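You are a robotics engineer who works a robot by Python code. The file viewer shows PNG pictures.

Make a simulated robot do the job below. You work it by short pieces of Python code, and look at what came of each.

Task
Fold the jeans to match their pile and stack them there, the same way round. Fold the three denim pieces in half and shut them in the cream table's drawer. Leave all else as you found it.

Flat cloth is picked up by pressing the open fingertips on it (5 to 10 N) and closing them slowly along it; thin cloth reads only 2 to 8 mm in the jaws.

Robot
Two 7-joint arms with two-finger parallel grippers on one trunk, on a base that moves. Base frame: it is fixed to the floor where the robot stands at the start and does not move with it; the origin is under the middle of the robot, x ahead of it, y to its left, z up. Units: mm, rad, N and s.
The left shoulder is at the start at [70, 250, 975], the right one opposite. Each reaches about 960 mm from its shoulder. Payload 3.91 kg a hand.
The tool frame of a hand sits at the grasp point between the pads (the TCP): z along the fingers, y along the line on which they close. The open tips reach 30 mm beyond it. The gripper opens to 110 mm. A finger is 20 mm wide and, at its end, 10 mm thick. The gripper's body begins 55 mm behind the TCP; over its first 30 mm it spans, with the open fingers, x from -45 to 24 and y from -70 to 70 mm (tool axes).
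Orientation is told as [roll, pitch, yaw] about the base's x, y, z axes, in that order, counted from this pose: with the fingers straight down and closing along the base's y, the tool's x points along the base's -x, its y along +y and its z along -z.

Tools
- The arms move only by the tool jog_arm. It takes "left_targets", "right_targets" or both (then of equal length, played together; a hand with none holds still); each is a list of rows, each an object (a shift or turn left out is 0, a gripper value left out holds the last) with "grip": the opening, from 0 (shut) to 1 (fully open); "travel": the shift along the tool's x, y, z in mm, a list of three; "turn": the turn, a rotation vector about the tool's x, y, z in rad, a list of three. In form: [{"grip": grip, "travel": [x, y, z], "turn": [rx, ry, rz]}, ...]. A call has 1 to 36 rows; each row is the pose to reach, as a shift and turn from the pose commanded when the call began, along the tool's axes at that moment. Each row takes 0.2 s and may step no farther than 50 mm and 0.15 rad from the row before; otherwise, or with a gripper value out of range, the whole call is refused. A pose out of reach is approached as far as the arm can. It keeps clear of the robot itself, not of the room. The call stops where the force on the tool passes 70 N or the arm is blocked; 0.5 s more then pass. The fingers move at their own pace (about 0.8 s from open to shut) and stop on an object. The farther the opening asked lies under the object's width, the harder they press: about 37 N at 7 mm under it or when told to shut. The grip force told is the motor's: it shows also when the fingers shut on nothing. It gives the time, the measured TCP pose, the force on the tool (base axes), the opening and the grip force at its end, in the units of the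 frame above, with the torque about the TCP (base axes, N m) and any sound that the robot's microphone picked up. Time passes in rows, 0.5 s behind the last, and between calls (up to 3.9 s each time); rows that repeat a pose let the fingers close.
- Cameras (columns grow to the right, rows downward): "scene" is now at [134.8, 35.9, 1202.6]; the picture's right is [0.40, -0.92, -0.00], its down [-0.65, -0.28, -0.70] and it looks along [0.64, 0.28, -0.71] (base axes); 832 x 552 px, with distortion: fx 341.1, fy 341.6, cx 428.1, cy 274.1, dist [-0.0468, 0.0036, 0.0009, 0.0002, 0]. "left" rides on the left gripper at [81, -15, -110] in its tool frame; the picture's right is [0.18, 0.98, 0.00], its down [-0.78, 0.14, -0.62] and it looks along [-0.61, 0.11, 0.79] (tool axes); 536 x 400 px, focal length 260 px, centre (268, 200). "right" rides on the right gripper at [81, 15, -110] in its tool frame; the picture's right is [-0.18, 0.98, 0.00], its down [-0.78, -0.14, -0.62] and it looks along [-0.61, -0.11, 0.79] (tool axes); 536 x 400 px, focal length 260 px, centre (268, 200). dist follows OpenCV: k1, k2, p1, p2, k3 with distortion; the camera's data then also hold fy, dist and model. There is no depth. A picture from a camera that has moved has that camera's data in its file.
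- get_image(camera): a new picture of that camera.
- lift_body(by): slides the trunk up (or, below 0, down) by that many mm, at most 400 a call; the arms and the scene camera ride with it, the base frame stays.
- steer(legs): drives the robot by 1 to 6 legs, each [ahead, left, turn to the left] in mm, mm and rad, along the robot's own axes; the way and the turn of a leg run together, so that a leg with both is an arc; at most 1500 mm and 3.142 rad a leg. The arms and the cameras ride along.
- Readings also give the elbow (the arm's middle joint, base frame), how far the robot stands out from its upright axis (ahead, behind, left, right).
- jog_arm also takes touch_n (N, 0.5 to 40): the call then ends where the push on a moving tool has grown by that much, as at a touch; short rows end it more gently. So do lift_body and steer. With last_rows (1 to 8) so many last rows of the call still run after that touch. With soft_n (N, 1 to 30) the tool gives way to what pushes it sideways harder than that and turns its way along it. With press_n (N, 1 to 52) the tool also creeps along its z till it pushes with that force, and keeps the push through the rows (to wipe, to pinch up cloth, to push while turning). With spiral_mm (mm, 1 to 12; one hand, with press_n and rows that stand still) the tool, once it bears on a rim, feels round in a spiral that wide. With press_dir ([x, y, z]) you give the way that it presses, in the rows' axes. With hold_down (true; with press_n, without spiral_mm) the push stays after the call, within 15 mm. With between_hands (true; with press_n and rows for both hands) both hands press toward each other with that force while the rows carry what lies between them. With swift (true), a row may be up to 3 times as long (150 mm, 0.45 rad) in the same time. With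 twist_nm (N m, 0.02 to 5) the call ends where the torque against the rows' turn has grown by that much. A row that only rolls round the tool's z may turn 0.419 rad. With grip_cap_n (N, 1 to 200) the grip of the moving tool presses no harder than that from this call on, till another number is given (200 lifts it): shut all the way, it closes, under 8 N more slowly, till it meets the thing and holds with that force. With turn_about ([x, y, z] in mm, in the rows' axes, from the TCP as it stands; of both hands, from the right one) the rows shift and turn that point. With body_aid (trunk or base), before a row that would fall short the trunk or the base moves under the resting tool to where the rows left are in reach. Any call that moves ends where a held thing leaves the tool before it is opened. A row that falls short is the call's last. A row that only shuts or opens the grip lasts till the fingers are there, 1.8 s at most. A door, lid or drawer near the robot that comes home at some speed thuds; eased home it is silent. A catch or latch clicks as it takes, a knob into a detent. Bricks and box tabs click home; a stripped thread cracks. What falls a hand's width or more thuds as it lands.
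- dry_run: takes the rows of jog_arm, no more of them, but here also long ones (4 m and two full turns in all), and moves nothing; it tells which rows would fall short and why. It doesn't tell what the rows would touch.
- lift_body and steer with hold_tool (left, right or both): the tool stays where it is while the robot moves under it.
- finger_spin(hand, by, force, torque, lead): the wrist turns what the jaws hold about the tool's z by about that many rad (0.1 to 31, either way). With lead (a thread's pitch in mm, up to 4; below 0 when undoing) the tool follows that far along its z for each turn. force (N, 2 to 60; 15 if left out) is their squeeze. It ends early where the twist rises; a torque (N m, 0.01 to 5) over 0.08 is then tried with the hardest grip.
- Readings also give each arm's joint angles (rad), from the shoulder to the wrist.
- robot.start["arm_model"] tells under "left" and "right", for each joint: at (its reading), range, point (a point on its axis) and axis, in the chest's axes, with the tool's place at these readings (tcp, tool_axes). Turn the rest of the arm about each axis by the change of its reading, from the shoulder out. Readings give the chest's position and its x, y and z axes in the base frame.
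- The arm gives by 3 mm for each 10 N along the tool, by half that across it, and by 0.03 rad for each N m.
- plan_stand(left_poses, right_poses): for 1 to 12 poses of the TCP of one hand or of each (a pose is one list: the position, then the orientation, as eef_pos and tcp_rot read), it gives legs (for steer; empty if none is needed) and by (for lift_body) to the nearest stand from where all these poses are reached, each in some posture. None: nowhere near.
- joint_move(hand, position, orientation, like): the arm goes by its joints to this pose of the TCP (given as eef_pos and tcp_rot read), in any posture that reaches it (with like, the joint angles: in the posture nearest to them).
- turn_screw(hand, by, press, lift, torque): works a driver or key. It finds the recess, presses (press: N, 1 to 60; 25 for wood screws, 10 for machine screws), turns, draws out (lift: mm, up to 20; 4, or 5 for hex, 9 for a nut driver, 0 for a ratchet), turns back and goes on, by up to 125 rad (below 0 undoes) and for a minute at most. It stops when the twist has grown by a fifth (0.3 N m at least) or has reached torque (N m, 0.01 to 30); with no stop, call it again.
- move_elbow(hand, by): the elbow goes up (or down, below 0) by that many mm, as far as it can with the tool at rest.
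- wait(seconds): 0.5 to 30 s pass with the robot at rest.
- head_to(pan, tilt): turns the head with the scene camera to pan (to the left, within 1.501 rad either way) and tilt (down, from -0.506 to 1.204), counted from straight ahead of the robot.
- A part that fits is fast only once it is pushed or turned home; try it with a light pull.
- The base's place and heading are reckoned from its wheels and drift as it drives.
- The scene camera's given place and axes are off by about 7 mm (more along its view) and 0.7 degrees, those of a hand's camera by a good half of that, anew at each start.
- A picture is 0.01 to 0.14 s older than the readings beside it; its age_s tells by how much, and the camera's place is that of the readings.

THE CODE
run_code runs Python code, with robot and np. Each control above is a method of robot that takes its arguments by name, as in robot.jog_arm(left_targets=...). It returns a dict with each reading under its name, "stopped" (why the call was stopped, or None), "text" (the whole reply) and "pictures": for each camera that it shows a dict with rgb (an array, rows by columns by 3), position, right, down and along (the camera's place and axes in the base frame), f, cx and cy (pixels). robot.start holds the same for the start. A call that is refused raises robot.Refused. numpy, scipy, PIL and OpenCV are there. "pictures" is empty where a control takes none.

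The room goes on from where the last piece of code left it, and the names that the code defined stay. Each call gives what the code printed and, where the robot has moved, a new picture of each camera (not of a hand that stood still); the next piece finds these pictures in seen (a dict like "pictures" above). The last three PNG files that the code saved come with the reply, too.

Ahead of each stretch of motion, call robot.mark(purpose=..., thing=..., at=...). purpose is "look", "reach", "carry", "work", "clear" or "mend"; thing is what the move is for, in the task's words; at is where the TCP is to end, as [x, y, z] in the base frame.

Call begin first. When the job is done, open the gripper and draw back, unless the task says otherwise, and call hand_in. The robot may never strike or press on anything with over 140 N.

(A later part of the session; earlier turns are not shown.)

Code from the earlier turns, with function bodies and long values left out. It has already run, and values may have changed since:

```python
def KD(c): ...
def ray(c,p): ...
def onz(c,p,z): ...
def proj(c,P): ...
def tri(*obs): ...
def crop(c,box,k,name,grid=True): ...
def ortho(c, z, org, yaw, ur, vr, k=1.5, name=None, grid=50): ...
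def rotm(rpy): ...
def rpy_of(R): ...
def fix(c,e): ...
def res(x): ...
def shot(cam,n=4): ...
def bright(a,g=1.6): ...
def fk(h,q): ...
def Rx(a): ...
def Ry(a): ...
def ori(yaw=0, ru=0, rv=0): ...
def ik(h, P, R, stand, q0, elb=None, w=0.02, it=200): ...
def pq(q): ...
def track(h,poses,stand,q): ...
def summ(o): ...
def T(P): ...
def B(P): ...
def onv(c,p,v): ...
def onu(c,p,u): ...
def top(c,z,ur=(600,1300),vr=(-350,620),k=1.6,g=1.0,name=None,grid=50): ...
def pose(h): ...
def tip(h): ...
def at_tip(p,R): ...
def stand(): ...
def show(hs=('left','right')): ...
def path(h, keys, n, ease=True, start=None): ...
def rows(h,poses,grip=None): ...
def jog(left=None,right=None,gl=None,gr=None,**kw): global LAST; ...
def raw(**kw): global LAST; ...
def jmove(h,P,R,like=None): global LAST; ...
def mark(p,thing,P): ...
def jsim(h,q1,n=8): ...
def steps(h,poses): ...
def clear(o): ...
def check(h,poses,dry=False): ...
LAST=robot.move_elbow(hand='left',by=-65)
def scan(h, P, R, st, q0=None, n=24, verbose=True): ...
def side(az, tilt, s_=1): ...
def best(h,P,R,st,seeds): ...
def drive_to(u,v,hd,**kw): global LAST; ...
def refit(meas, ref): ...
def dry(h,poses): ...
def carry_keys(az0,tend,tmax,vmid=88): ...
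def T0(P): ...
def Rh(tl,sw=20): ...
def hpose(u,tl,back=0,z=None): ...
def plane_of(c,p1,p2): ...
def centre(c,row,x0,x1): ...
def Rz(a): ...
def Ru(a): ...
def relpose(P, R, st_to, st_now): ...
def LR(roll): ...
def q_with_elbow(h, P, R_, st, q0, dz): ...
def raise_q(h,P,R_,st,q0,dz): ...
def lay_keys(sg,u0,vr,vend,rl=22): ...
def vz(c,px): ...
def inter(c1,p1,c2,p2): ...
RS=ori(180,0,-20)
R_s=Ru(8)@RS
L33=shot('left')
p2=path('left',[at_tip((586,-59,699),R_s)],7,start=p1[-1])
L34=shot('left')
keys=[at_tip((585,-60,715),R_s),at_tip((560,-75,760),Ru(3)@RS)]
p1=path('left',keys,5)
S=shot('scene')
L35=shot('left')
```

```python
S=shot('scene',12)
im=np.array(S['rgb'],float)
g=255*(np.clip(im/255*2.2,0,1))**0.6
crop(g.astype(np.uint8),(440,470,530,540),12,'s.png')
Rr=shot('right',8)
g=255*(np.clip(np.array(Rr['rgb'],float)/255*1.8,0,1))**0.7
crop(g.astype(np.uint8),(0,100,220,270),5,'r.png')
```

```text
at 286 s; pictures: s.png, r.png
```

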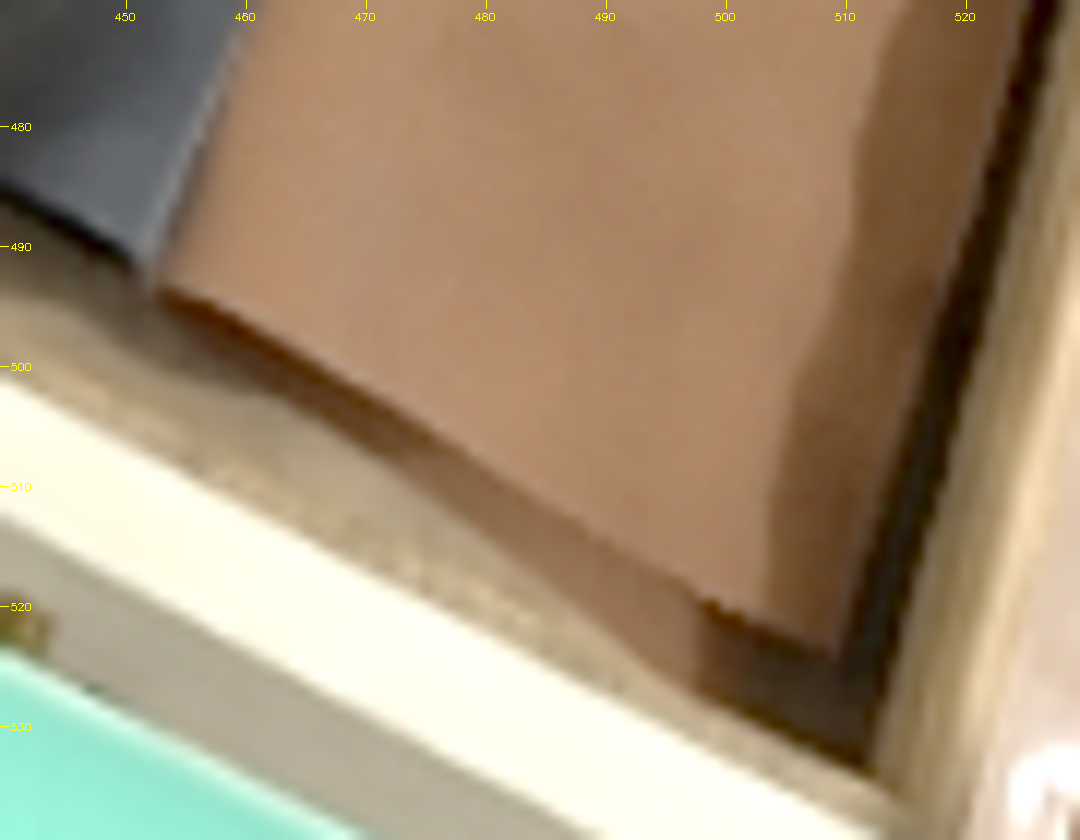

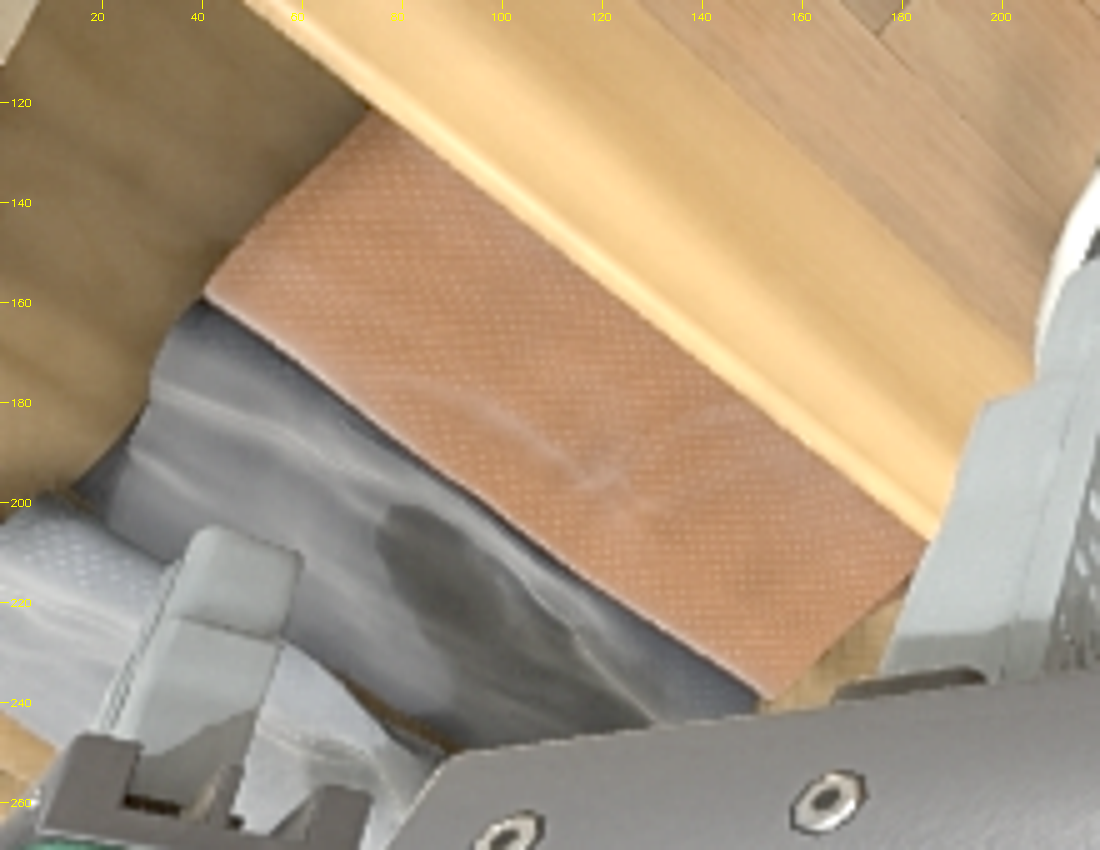

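```python
R_b=Ru(-6)@ori(180,0,0)
p1=path('left',[at_tip((475,-128,745),R_b),at_tip((463,-135,698),R_b)],8)
p2=path('left',[at_tip((461,-90,697),R_b)],7,start=p1[-1])
p3=path('left',[at_tip((462,-90,715),R_b),at_tip((500,-40,790),ori(180,-3,-6))],6,start=p2[-1])
check('left',p1+p2+p3,dry=True)
print(np.round([p[0]+30*p[1][:,2] for p in p1]).tolist())
```

```text
left (24.0, 0.089) elb v 243..331 z 1029..1103 u 459..495 err 0.1 marg 0.29 q0 [1.0, 0.46, -1.85, 1.98, -2.58, 1.4, 1.71] q1 [1.03, 0.65, -1.81, 2.14, -2.36, 1.31, 1.61] handle 167 wall 206 table 162 | every row is in reach
[[545.0, -84.0, 759.0], [526.0, -96.0, 757.0], [506.0, -109.0, 755.0], [489.0, -120.0, 750.0], [476.0, -128.0, 745.0], [469.0, -132.0, 732.0], [465.0, -134.0, 713.0], [463.0, -135.0, 698.0]]
at 286 s; pictures: scene
```

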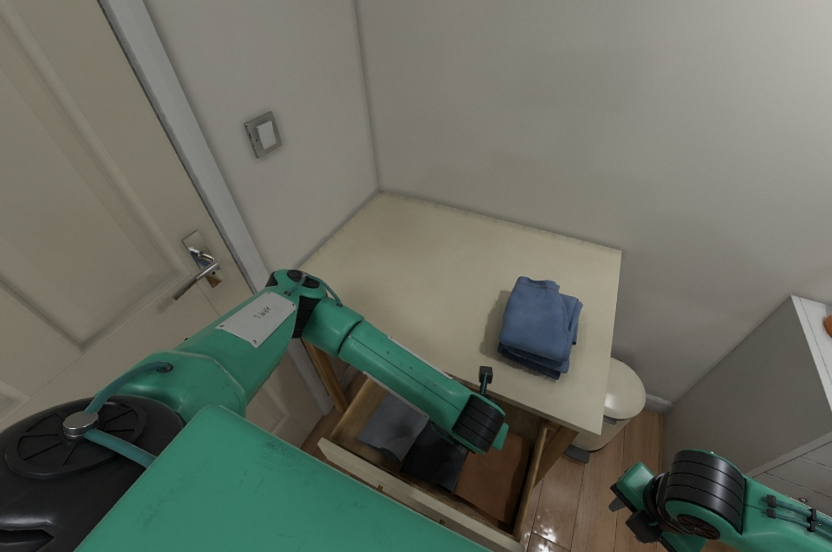

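```python
mark('work','brown denim piece',p2[-1][0])
jog(left=p1+p2)
S=shot('scene',8); L36=shot('left')
top(L36,686,(380,680),(-230,60),3.2,2.2,'t2.png')
top(S,690,(380,700),(-230,260),2.4,2.4,'t1.png')
```

```text
t 289.2 stopped: None
left tcp [461.3 -87.1 726.9] tip [461.3 -90.2 697.1] z [-0.0, -0.1, -0.99] F [ 0.4 -0.5  0.3] w 3.6 gf 0.1 elb [ 455.8  283.3 1038.1] q [0.86, 0.51, -1.84, 1.92, -2.41, 1.18, 1.6]
["left joints allow a turn about the tool's z of: [5.236, -2.094]"]
at 289 s; pictures: scene, left, t2.png, t1.png
```

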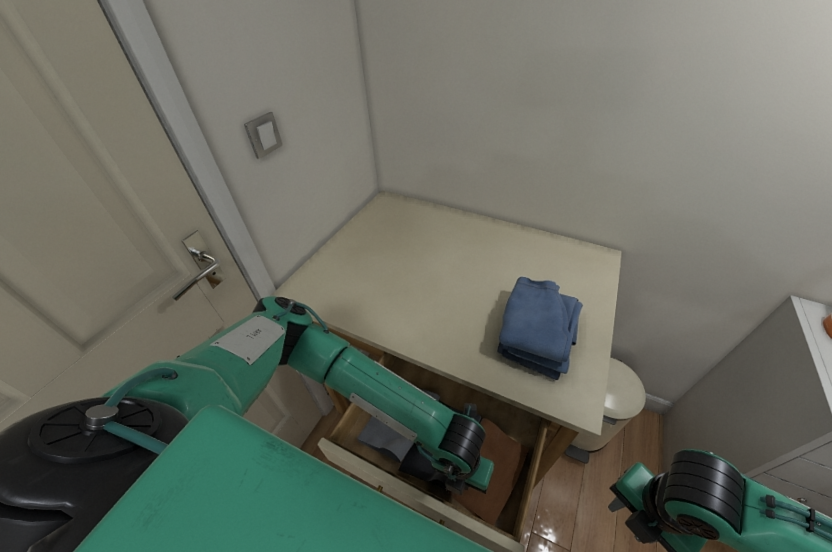

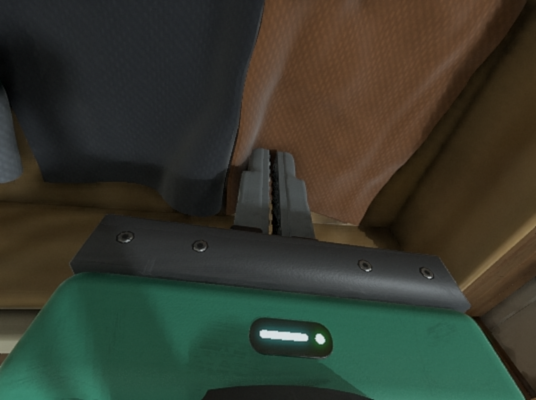

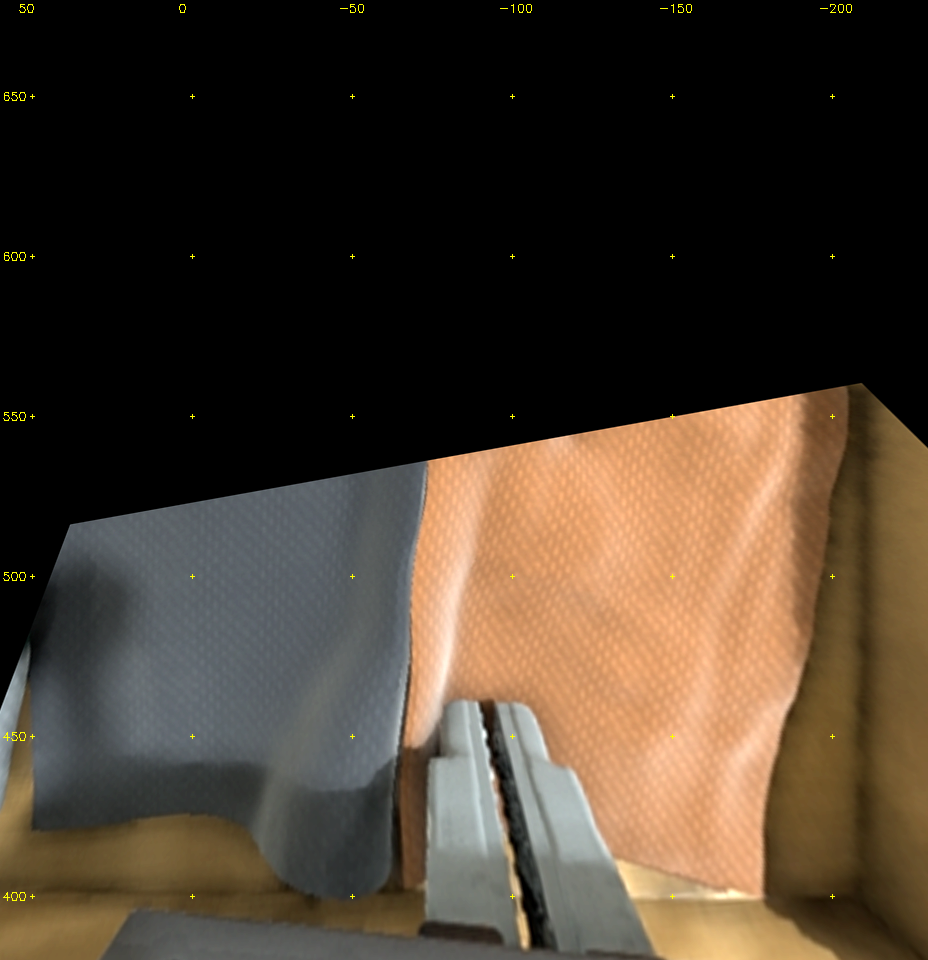

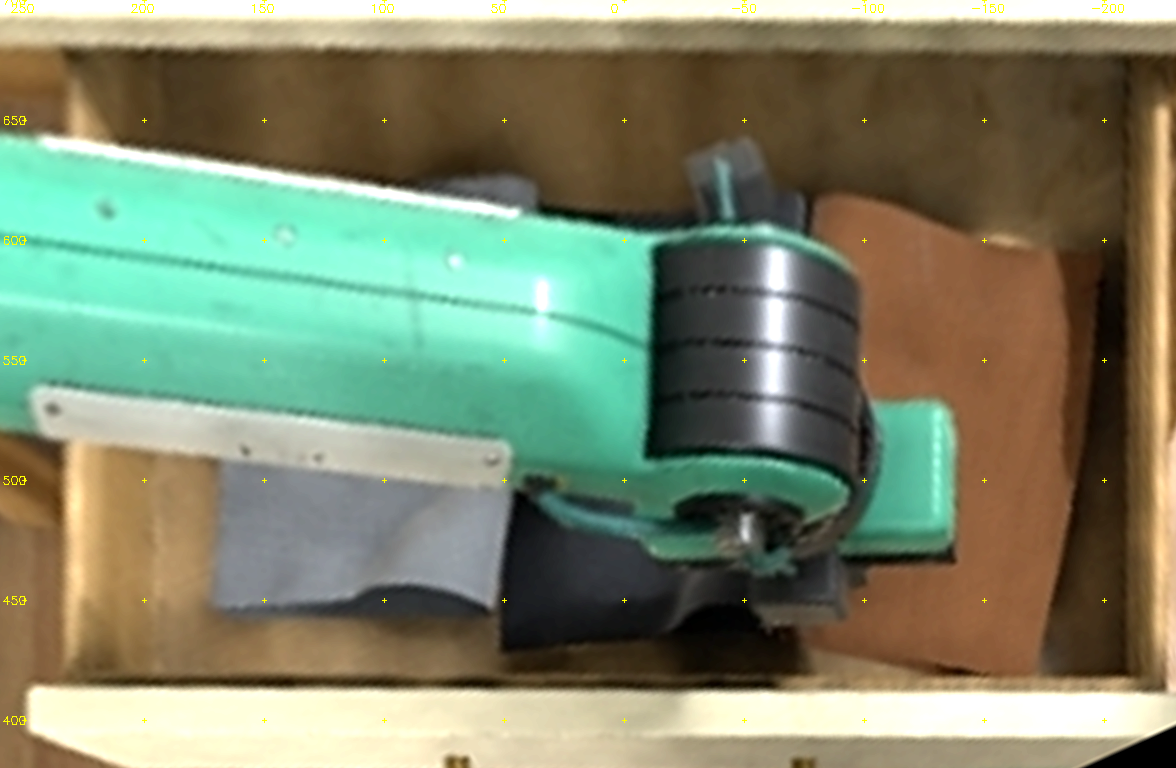

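```python
Lp=at_tip((700,300,900),ori(180,0,-5))
pl=path('left',[at_tip((462,-91,718),R_b),at_tip((490,-50,800),ori(180,-3,-3)),at_tip((560,130,870),ori(180,0,-5)),Lp],22)
check('left',pl,dry=True)
Hpre=hpose(338,70,52,714.5)
print(Hpre[0],Hpre[0]+30*Hpre[1][:,2])
pr=[pose('right')]*6+path('right',[at_tip((410,-235,835),ori(122,8,-3)),at_tip((340,-70,795),ori(100,13,-10)),Hpre],16)
check('right',pr,dry=True)
print(np.round([p[0]+30*p[1][:,2] for p in pr[6:]]).tolist())
cl=path('right',[hpose(338,68,-3,714.5)],4,start=Hpre)+[hpose(338+287*a,68-33*a**0.8,-3,714.5) for a in np.linspace(0,1,11)[1:]]
o=track('right',pr+cl,stand(),np.array(LAST['right_joint angles'])); print(summ(o))
```

```text
left (33.2, 0.019) elb v 286..463 z 1047..1233 u 347..472 err 0.0 marg 0.30 q0 [0.88, 0.52, -1.83, 1.96, -2.38, 1.2, 1.61] q1 [1.33, 1.14, -1.66, 1.66, -1.74, 1.21, 0.53] handle 142 wall 74 table 171 | every row is in reach
[316.9 -26.6 772.6] [326.8 -18.8 745.4]
right (32.5, 0.106) elb v -720..-437 z 893..1116 u 316..402 err 0.1 marg 0.12 q0 [0.82, 0.98, -1.45, 2.34, 0.88, -1.49, -1.23] q1 [0.28, 0.14, -1.67, 1.95, -0.1, -1.57, 0.1] handle 603 wall 631 table 265 | every row is in reach
[[476.0, -348.0, 849.0], [465.0, -332.0, 848.0], [453.0, -312.0, 846.0], [440.0, -290.0, 843.0], [426.0, -266.0, 840.0], [412.0, -239.0, 836.0], [399.0, -212.0, 831.0], [385.0, -183.0, 826.0], [373.0, -153.0, 821.0], [361.0, -125.0, 814.0], [351.0, -99.0, 806.0], [342.0, -76.0, 798.0], [336.0, -57.0, 787.0], [332.0, -41.0, 772.0], [329.0, -28.0, 757.0], [327.0, -19.0, 745.0]]
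elb v -720..-412 z 893..1116 u 316..425 err 0.2 marg 0.12 q0 [0.82, 0.98, -1.45, 2.34, 0.88, -1.49, -1.23] q1 [0.58, 0.09, -1.63, 1.38, -0.44, -1.09, 0.18]
at 289 s; pictures: scene
```

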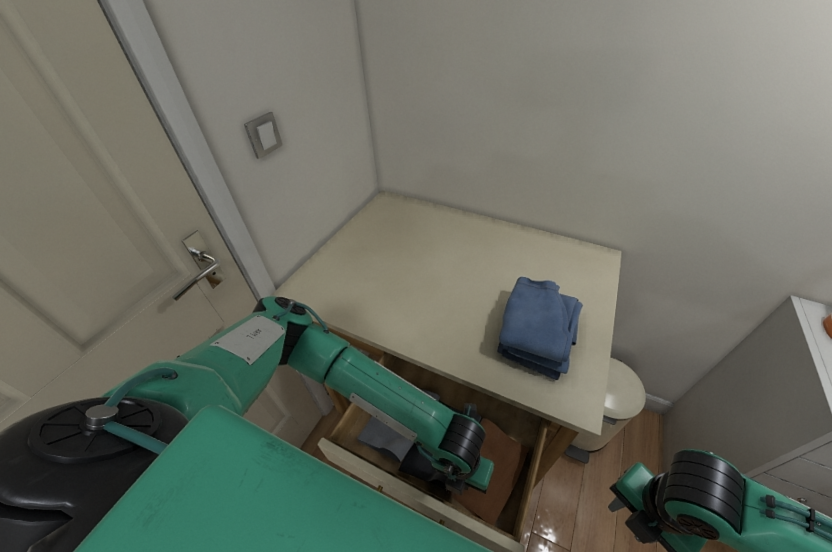

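```python
mark('reach',"cream table's drawer",hpose(338,68,-3,714.5)[0])
jog(left=pl,right=pr,gl=[3]*7+list(np.linspace(10,100,15)),gr=36)
S=shot('scene',8); R37=shot('right')
top(S,690,(380,700),(-230,230),2.6,2.2,'t1.png')
crop(bright(R37['rgb'],1.5),(100,0,420,250),3,'r.png')
```

```text
t 294.7 stopped: None
left tcp [696.1 300.6 928.7] tip [698.8 300.5 898.8] z [0.09, -0.0, -1.0] F [ 0.2 -0.4  0.3] w 99.6 gf 0.1 elb [ 358.9  459.  1229.1] q [1.31, 1.15, -1.64, 1.67, -1.76, 1.2, 0.54]
right tcp [316.8 -25.8 772.2] tip [326.6 -18.1 744.9] z [0.33, 0.26, -0.91] F [ 0.4 -0.1  0.3] w 36.4 gf 0.2 elb [ 305.9 -438.4  890.9] q [0.26, 0.15, -1.66, 1.95, -0.13, -1.56, 0.08]
["left joints allow a turn about the tool's z of: [3.491, -2.443]", "right joints allow a turn about the tool's z of: [2.269, -3.142]"]
at 295 s; pictures: scene, right, left, t1.png, r.png
```

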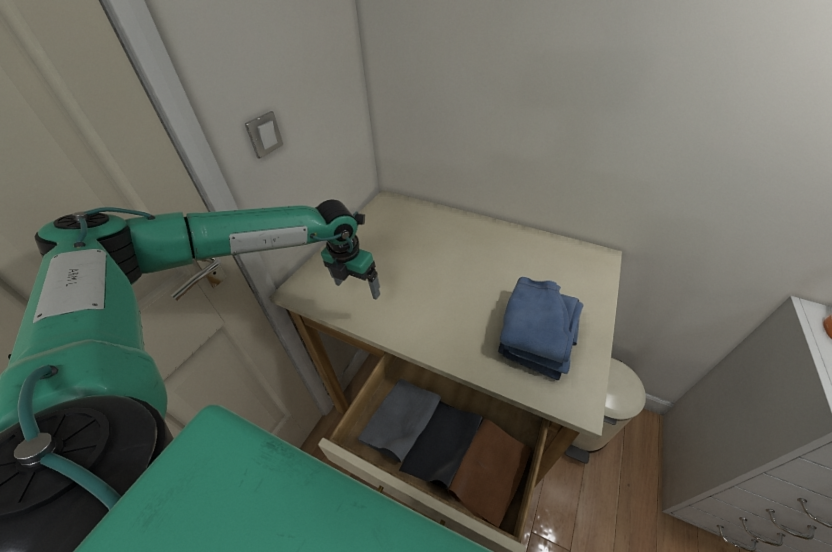

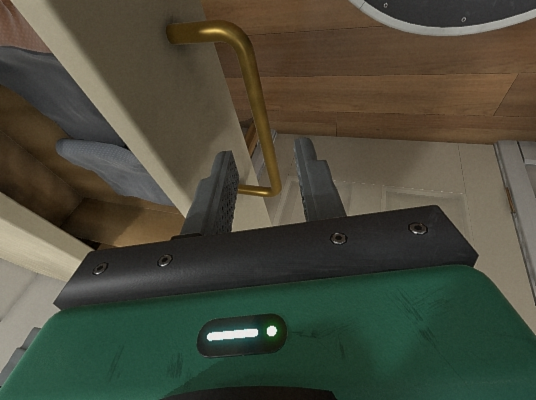

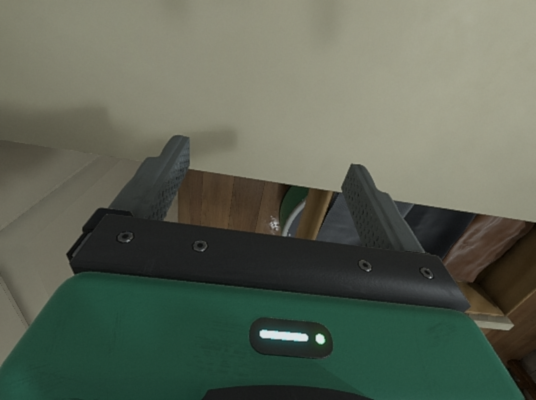

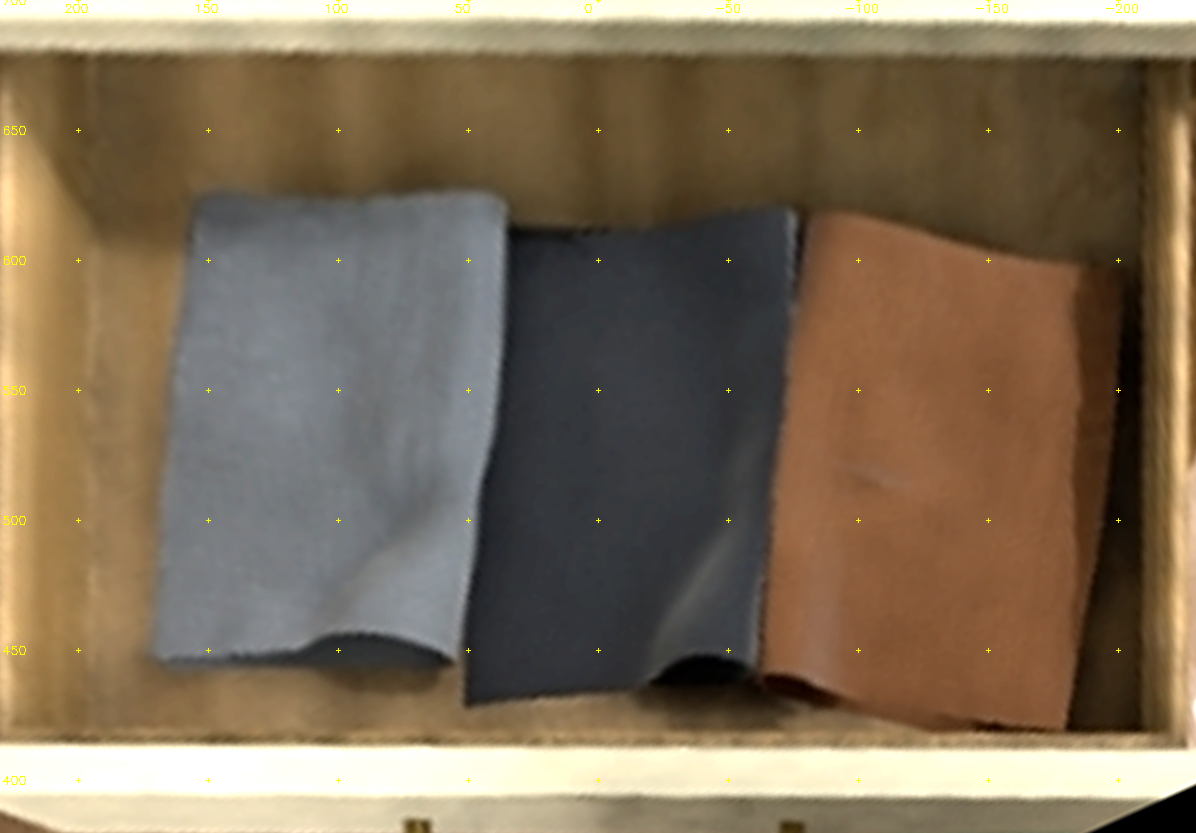

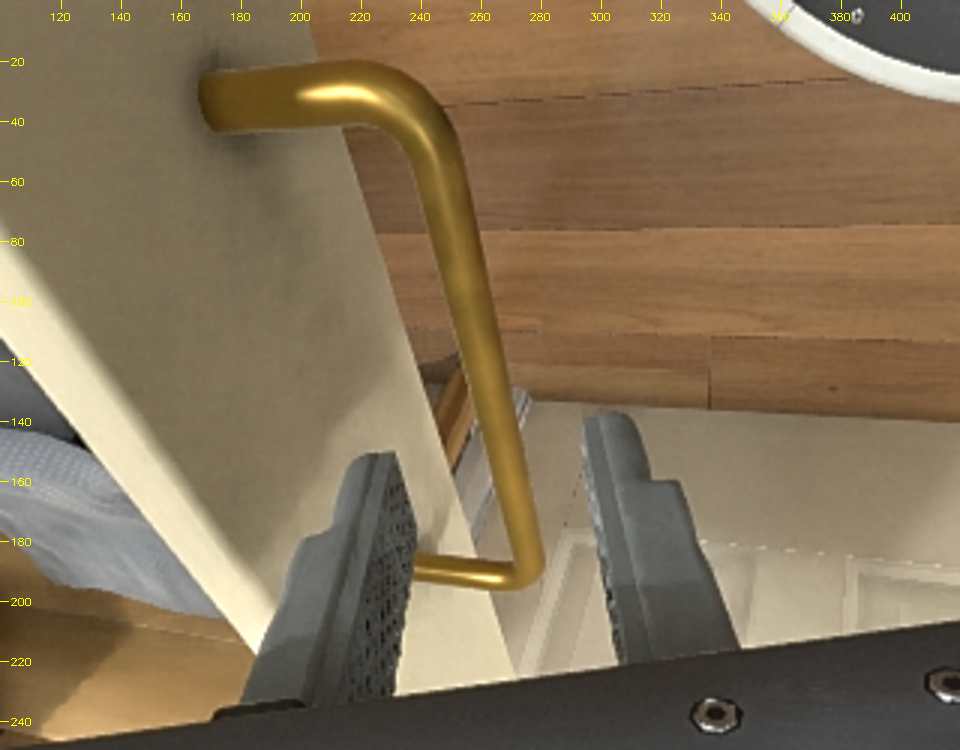

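```python
pr=path('right',[hpose(338.5,68,-3,714.5)],4)
print(dry('right',pr))
jog(right=pr+[pr[-1]],gr=[36,34,32,30,0])
R38=shot('right')
```

```text
every row is in reach
t 296.4 stopped: None
right tcp [335.5 -12.6 722.6] tip [346.3  -4.8 695.7] z [0.36, 0.26, -0.9] F [0.4 0.2 0.7] w 9.6 gf 37.3 elb [ 311.2 -431.7  891.2] q [0.27, 0.13, -1.67, 1.78, -0.16, -1.41, 0.11]
["right joints allow a turn about the tool's z of: [2.443, -2.967]"]
at 296 s; pictures: scene, right
```

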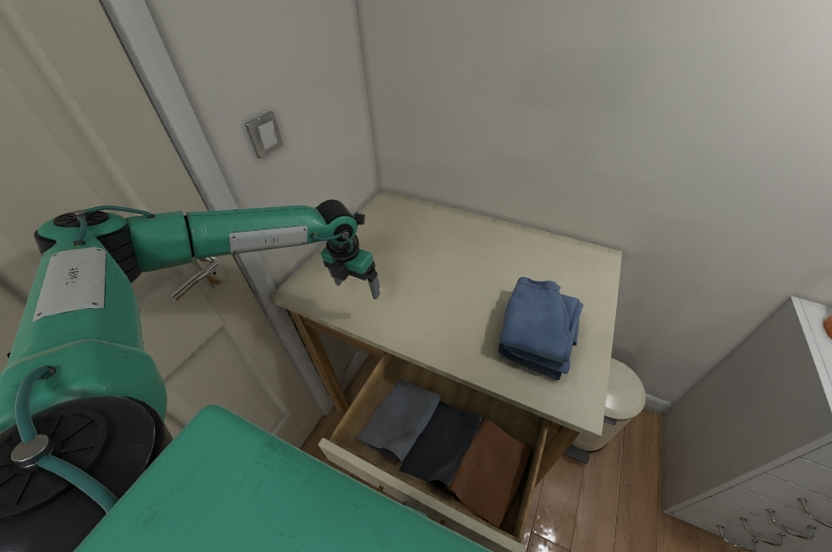

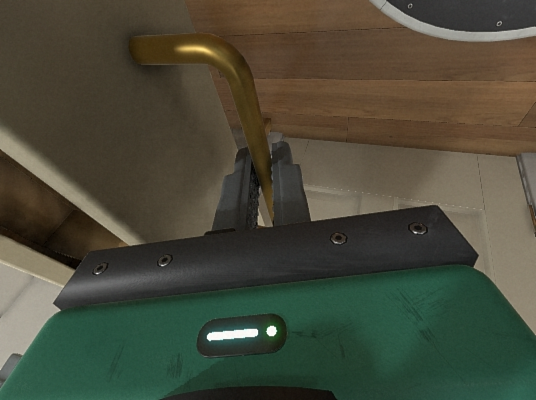

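```python
n=20
s=0.5-0.5*np.cos(np.pi*np.arange(1,n+1)/n)
ps=[hpose(338.5+(614-338.5)*a,68-33*min(1,a/0.95)**0.85,-3,714.5+1.0*a) for a in s]
print(steps('right',ps)); d=dry('right',ps); print(d)
mark('work',"cream table's drawer",hpose(625,35,-3,715.5)[0])
if 'every row' in d:
    jog(right=ps)
    print([l for l in LAST['text'].split('\n') if 'sound' in l.lower() or 'hear' in l.lower()])
```

```text
(21.3, 0.045)
every row is in reach
t 300.7 stopped: None
right tcp [599.8 -13.7 720.2] tip [623.4  -5.9 703.3] z [0.79, 0.26, -0.56] F [-14.4  -4.7   0.6] w 9.8 gf 37.0 elb [ 413.5 -417.2  934. ] q [0.55, 0.1, -1.62, 1.41, -0.46, -1.11, 0.17]
["right joints allow a turn about the tool's z of: [2.793, -4.014]"]
[]
at 301 s; pictures: scene, right
```

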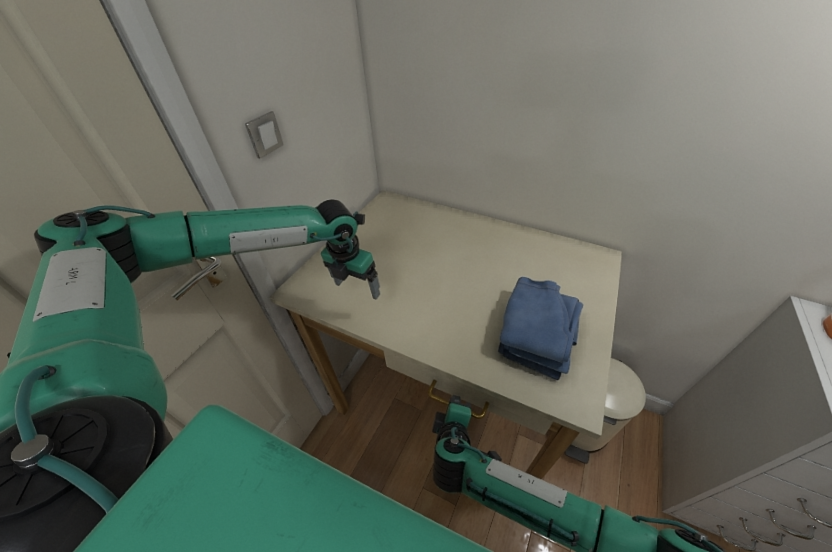

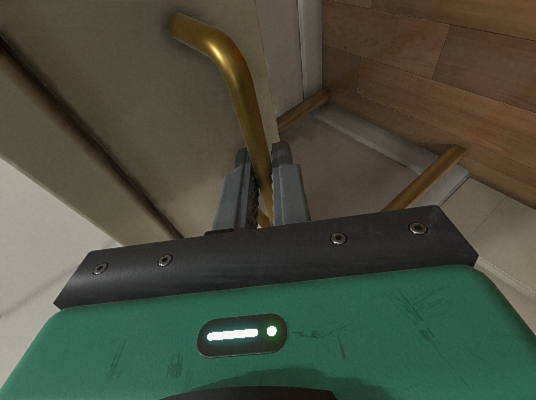

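```python
P,R_=pose('right')
du=R_.T@np.array([1.,0,0])
raw(right_targets=[dict(travel=(du*x).tolist()) for x in (4,8,11,14,16,18,20,22,24,26)],touch_n=10)
print([l for l in LAST['text'].split('\n') if 'sound' in l.lower() or 'hear' in l.lower() or 'stop' in l.lower()])
R39=shot('right'); S=shot('scene')
crop(bright(S['rgb'],1.8),(350,320,600,470),4,'s.png')
```

```text
t 303.4 stopped: stopped in row 10 (right hand): the force on the tool changed by as much as was asked; the commanded pose now lies on the row's line, as far along as the tool got
right tcp [618.9 -13.8 720.3] tip [642.5  -6.  703.5] z [0.79, 0.26, -0.56] F [-2.4 -2.6  1. ] w 9.8 gf 36.3 elb [ 421.8 -414.7  939.1] q [0.57, 0.09, -1.61, 1.38, -0.44, -1.08, 0.17]
["right joints allow a turn about the tool's z of: [2.618, -4.014]", 'heard: thud', "stopped in row 10 (right hand): the force on the tool changed by as much as was asked; the commanded pose now lies on the row's line, as far along as the tool got"]
['heard: thud', "stopped in row 10 (right hand): the force on the tool changed by as much as was asked; the commanded pose now lies on the row's line, as far along as the tool got"]
at 303 s; pictures: scene, right, s.png
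```

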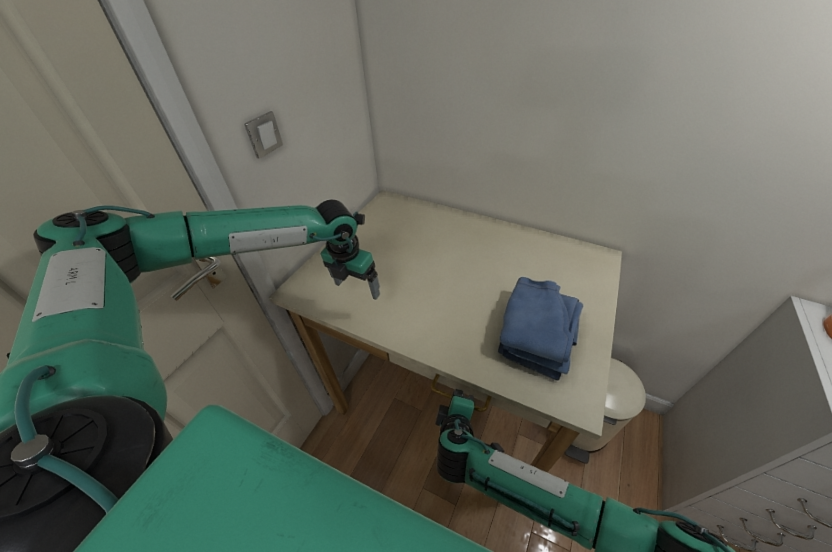

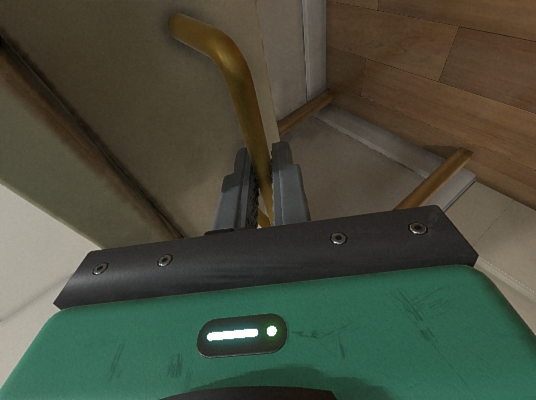

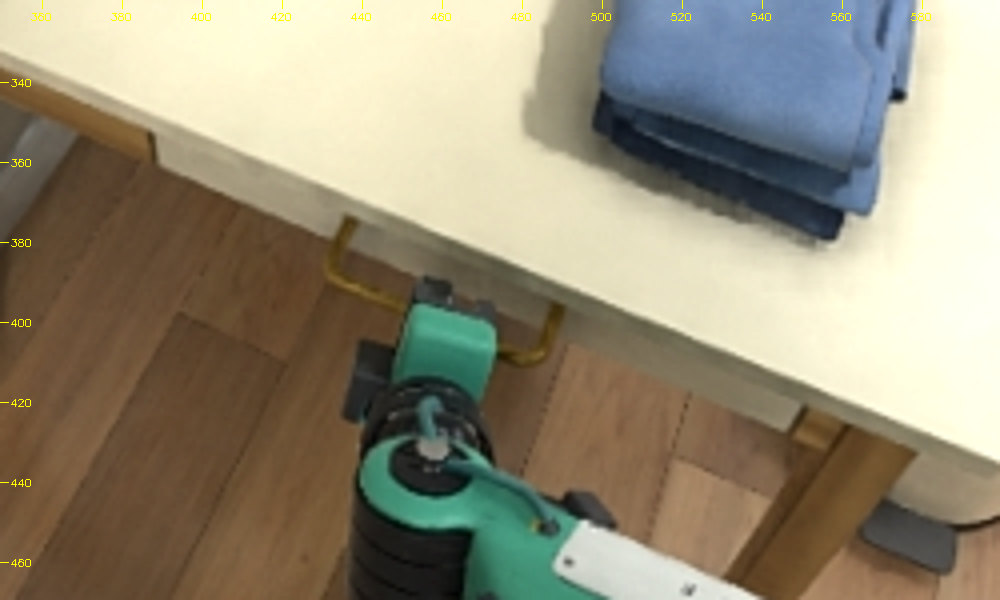

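```python
P,R_=pose('right')
end=hpose(520,48,70,760)
end=(end[0]+np.array([0,-70,0]),end[1])
pr=[(P,R_)]+path('right',[(P-50*R_[:,2],R_),end],9)
d=dry('right',pr); print(d)
mark('clear',"cream table's drawer",end[0])
if 'every row' in d:
    jog(right=pr,gr=[30,30,32,40,50,62,75,88,100,100])
S=shot('scene',8); R40=shot('right')
crop(bright(S['rgb'],1.6),(340,250,640,470),4,'s.png')
top(S,715,(560,720),(-300,300),2,1.8,'t1.png')
```

```text
every row is in reach
t 306.6 stopped: None
right tcp [465.7 -99.4 817.8] tip [485.3 -91.7 796.4] z [0.65, 0.26, -0.71] F [0.5 0.3 0.2] w 100.0 gf 0.0 elb [ 374.9 -518.3  933.1] q [0.46, 0.35, -1.62, 2.06, -0.31, -1.47, 0.03]
["right joints allow a turn about the tool's z of: [3.316, -4.189]"]
at 307 s; pictures: scene, right, s.png, t1.png
```

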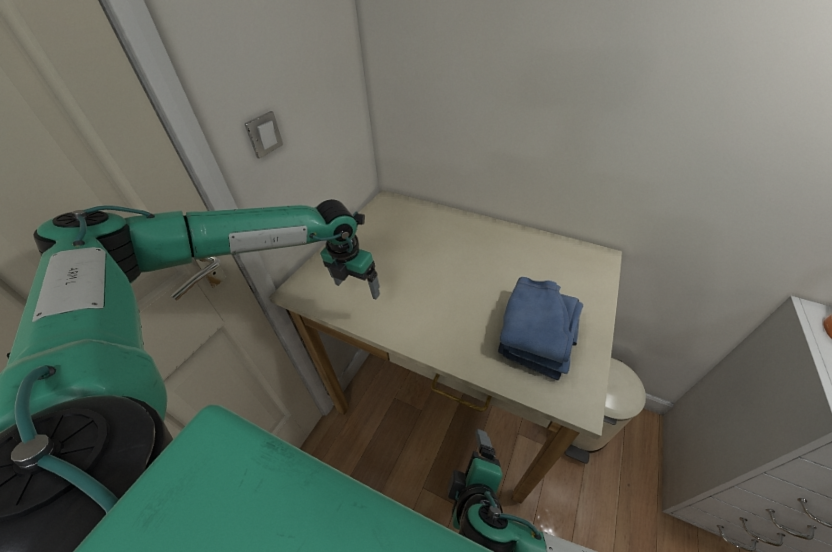

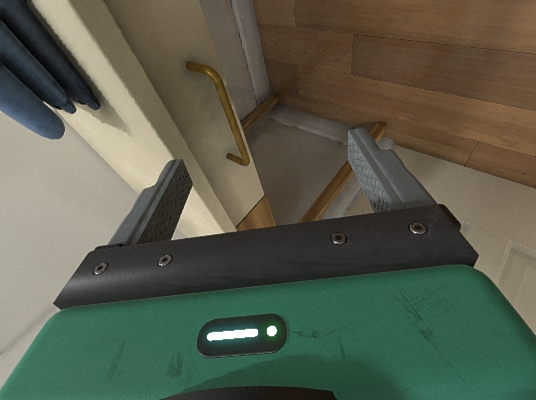

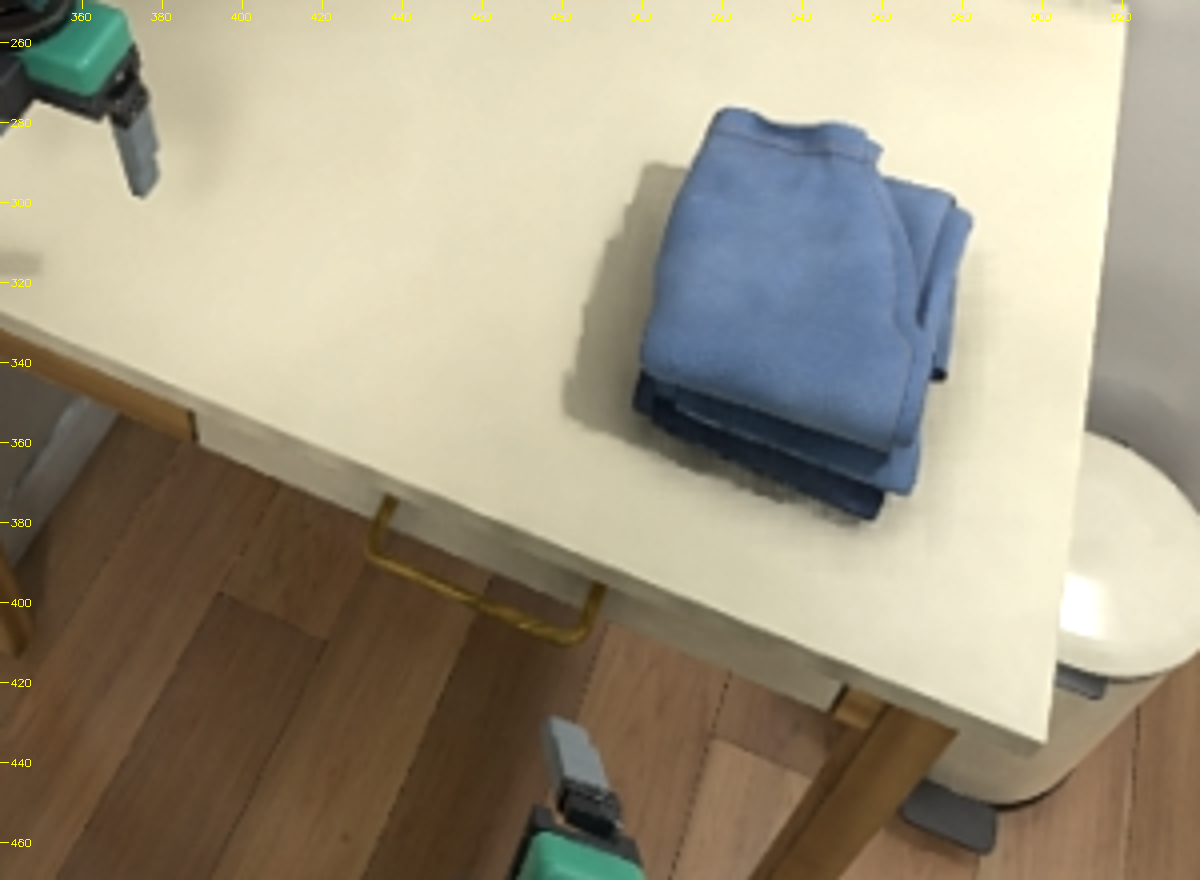

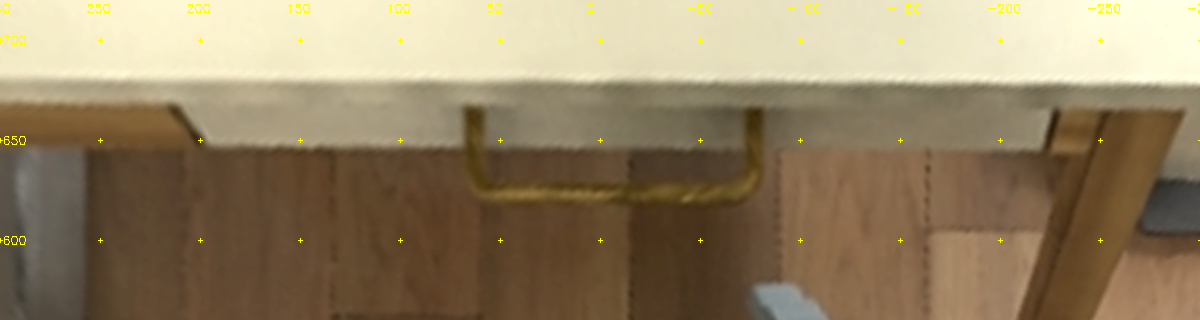

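Request:
hand_in()

```text
Handed in.
```

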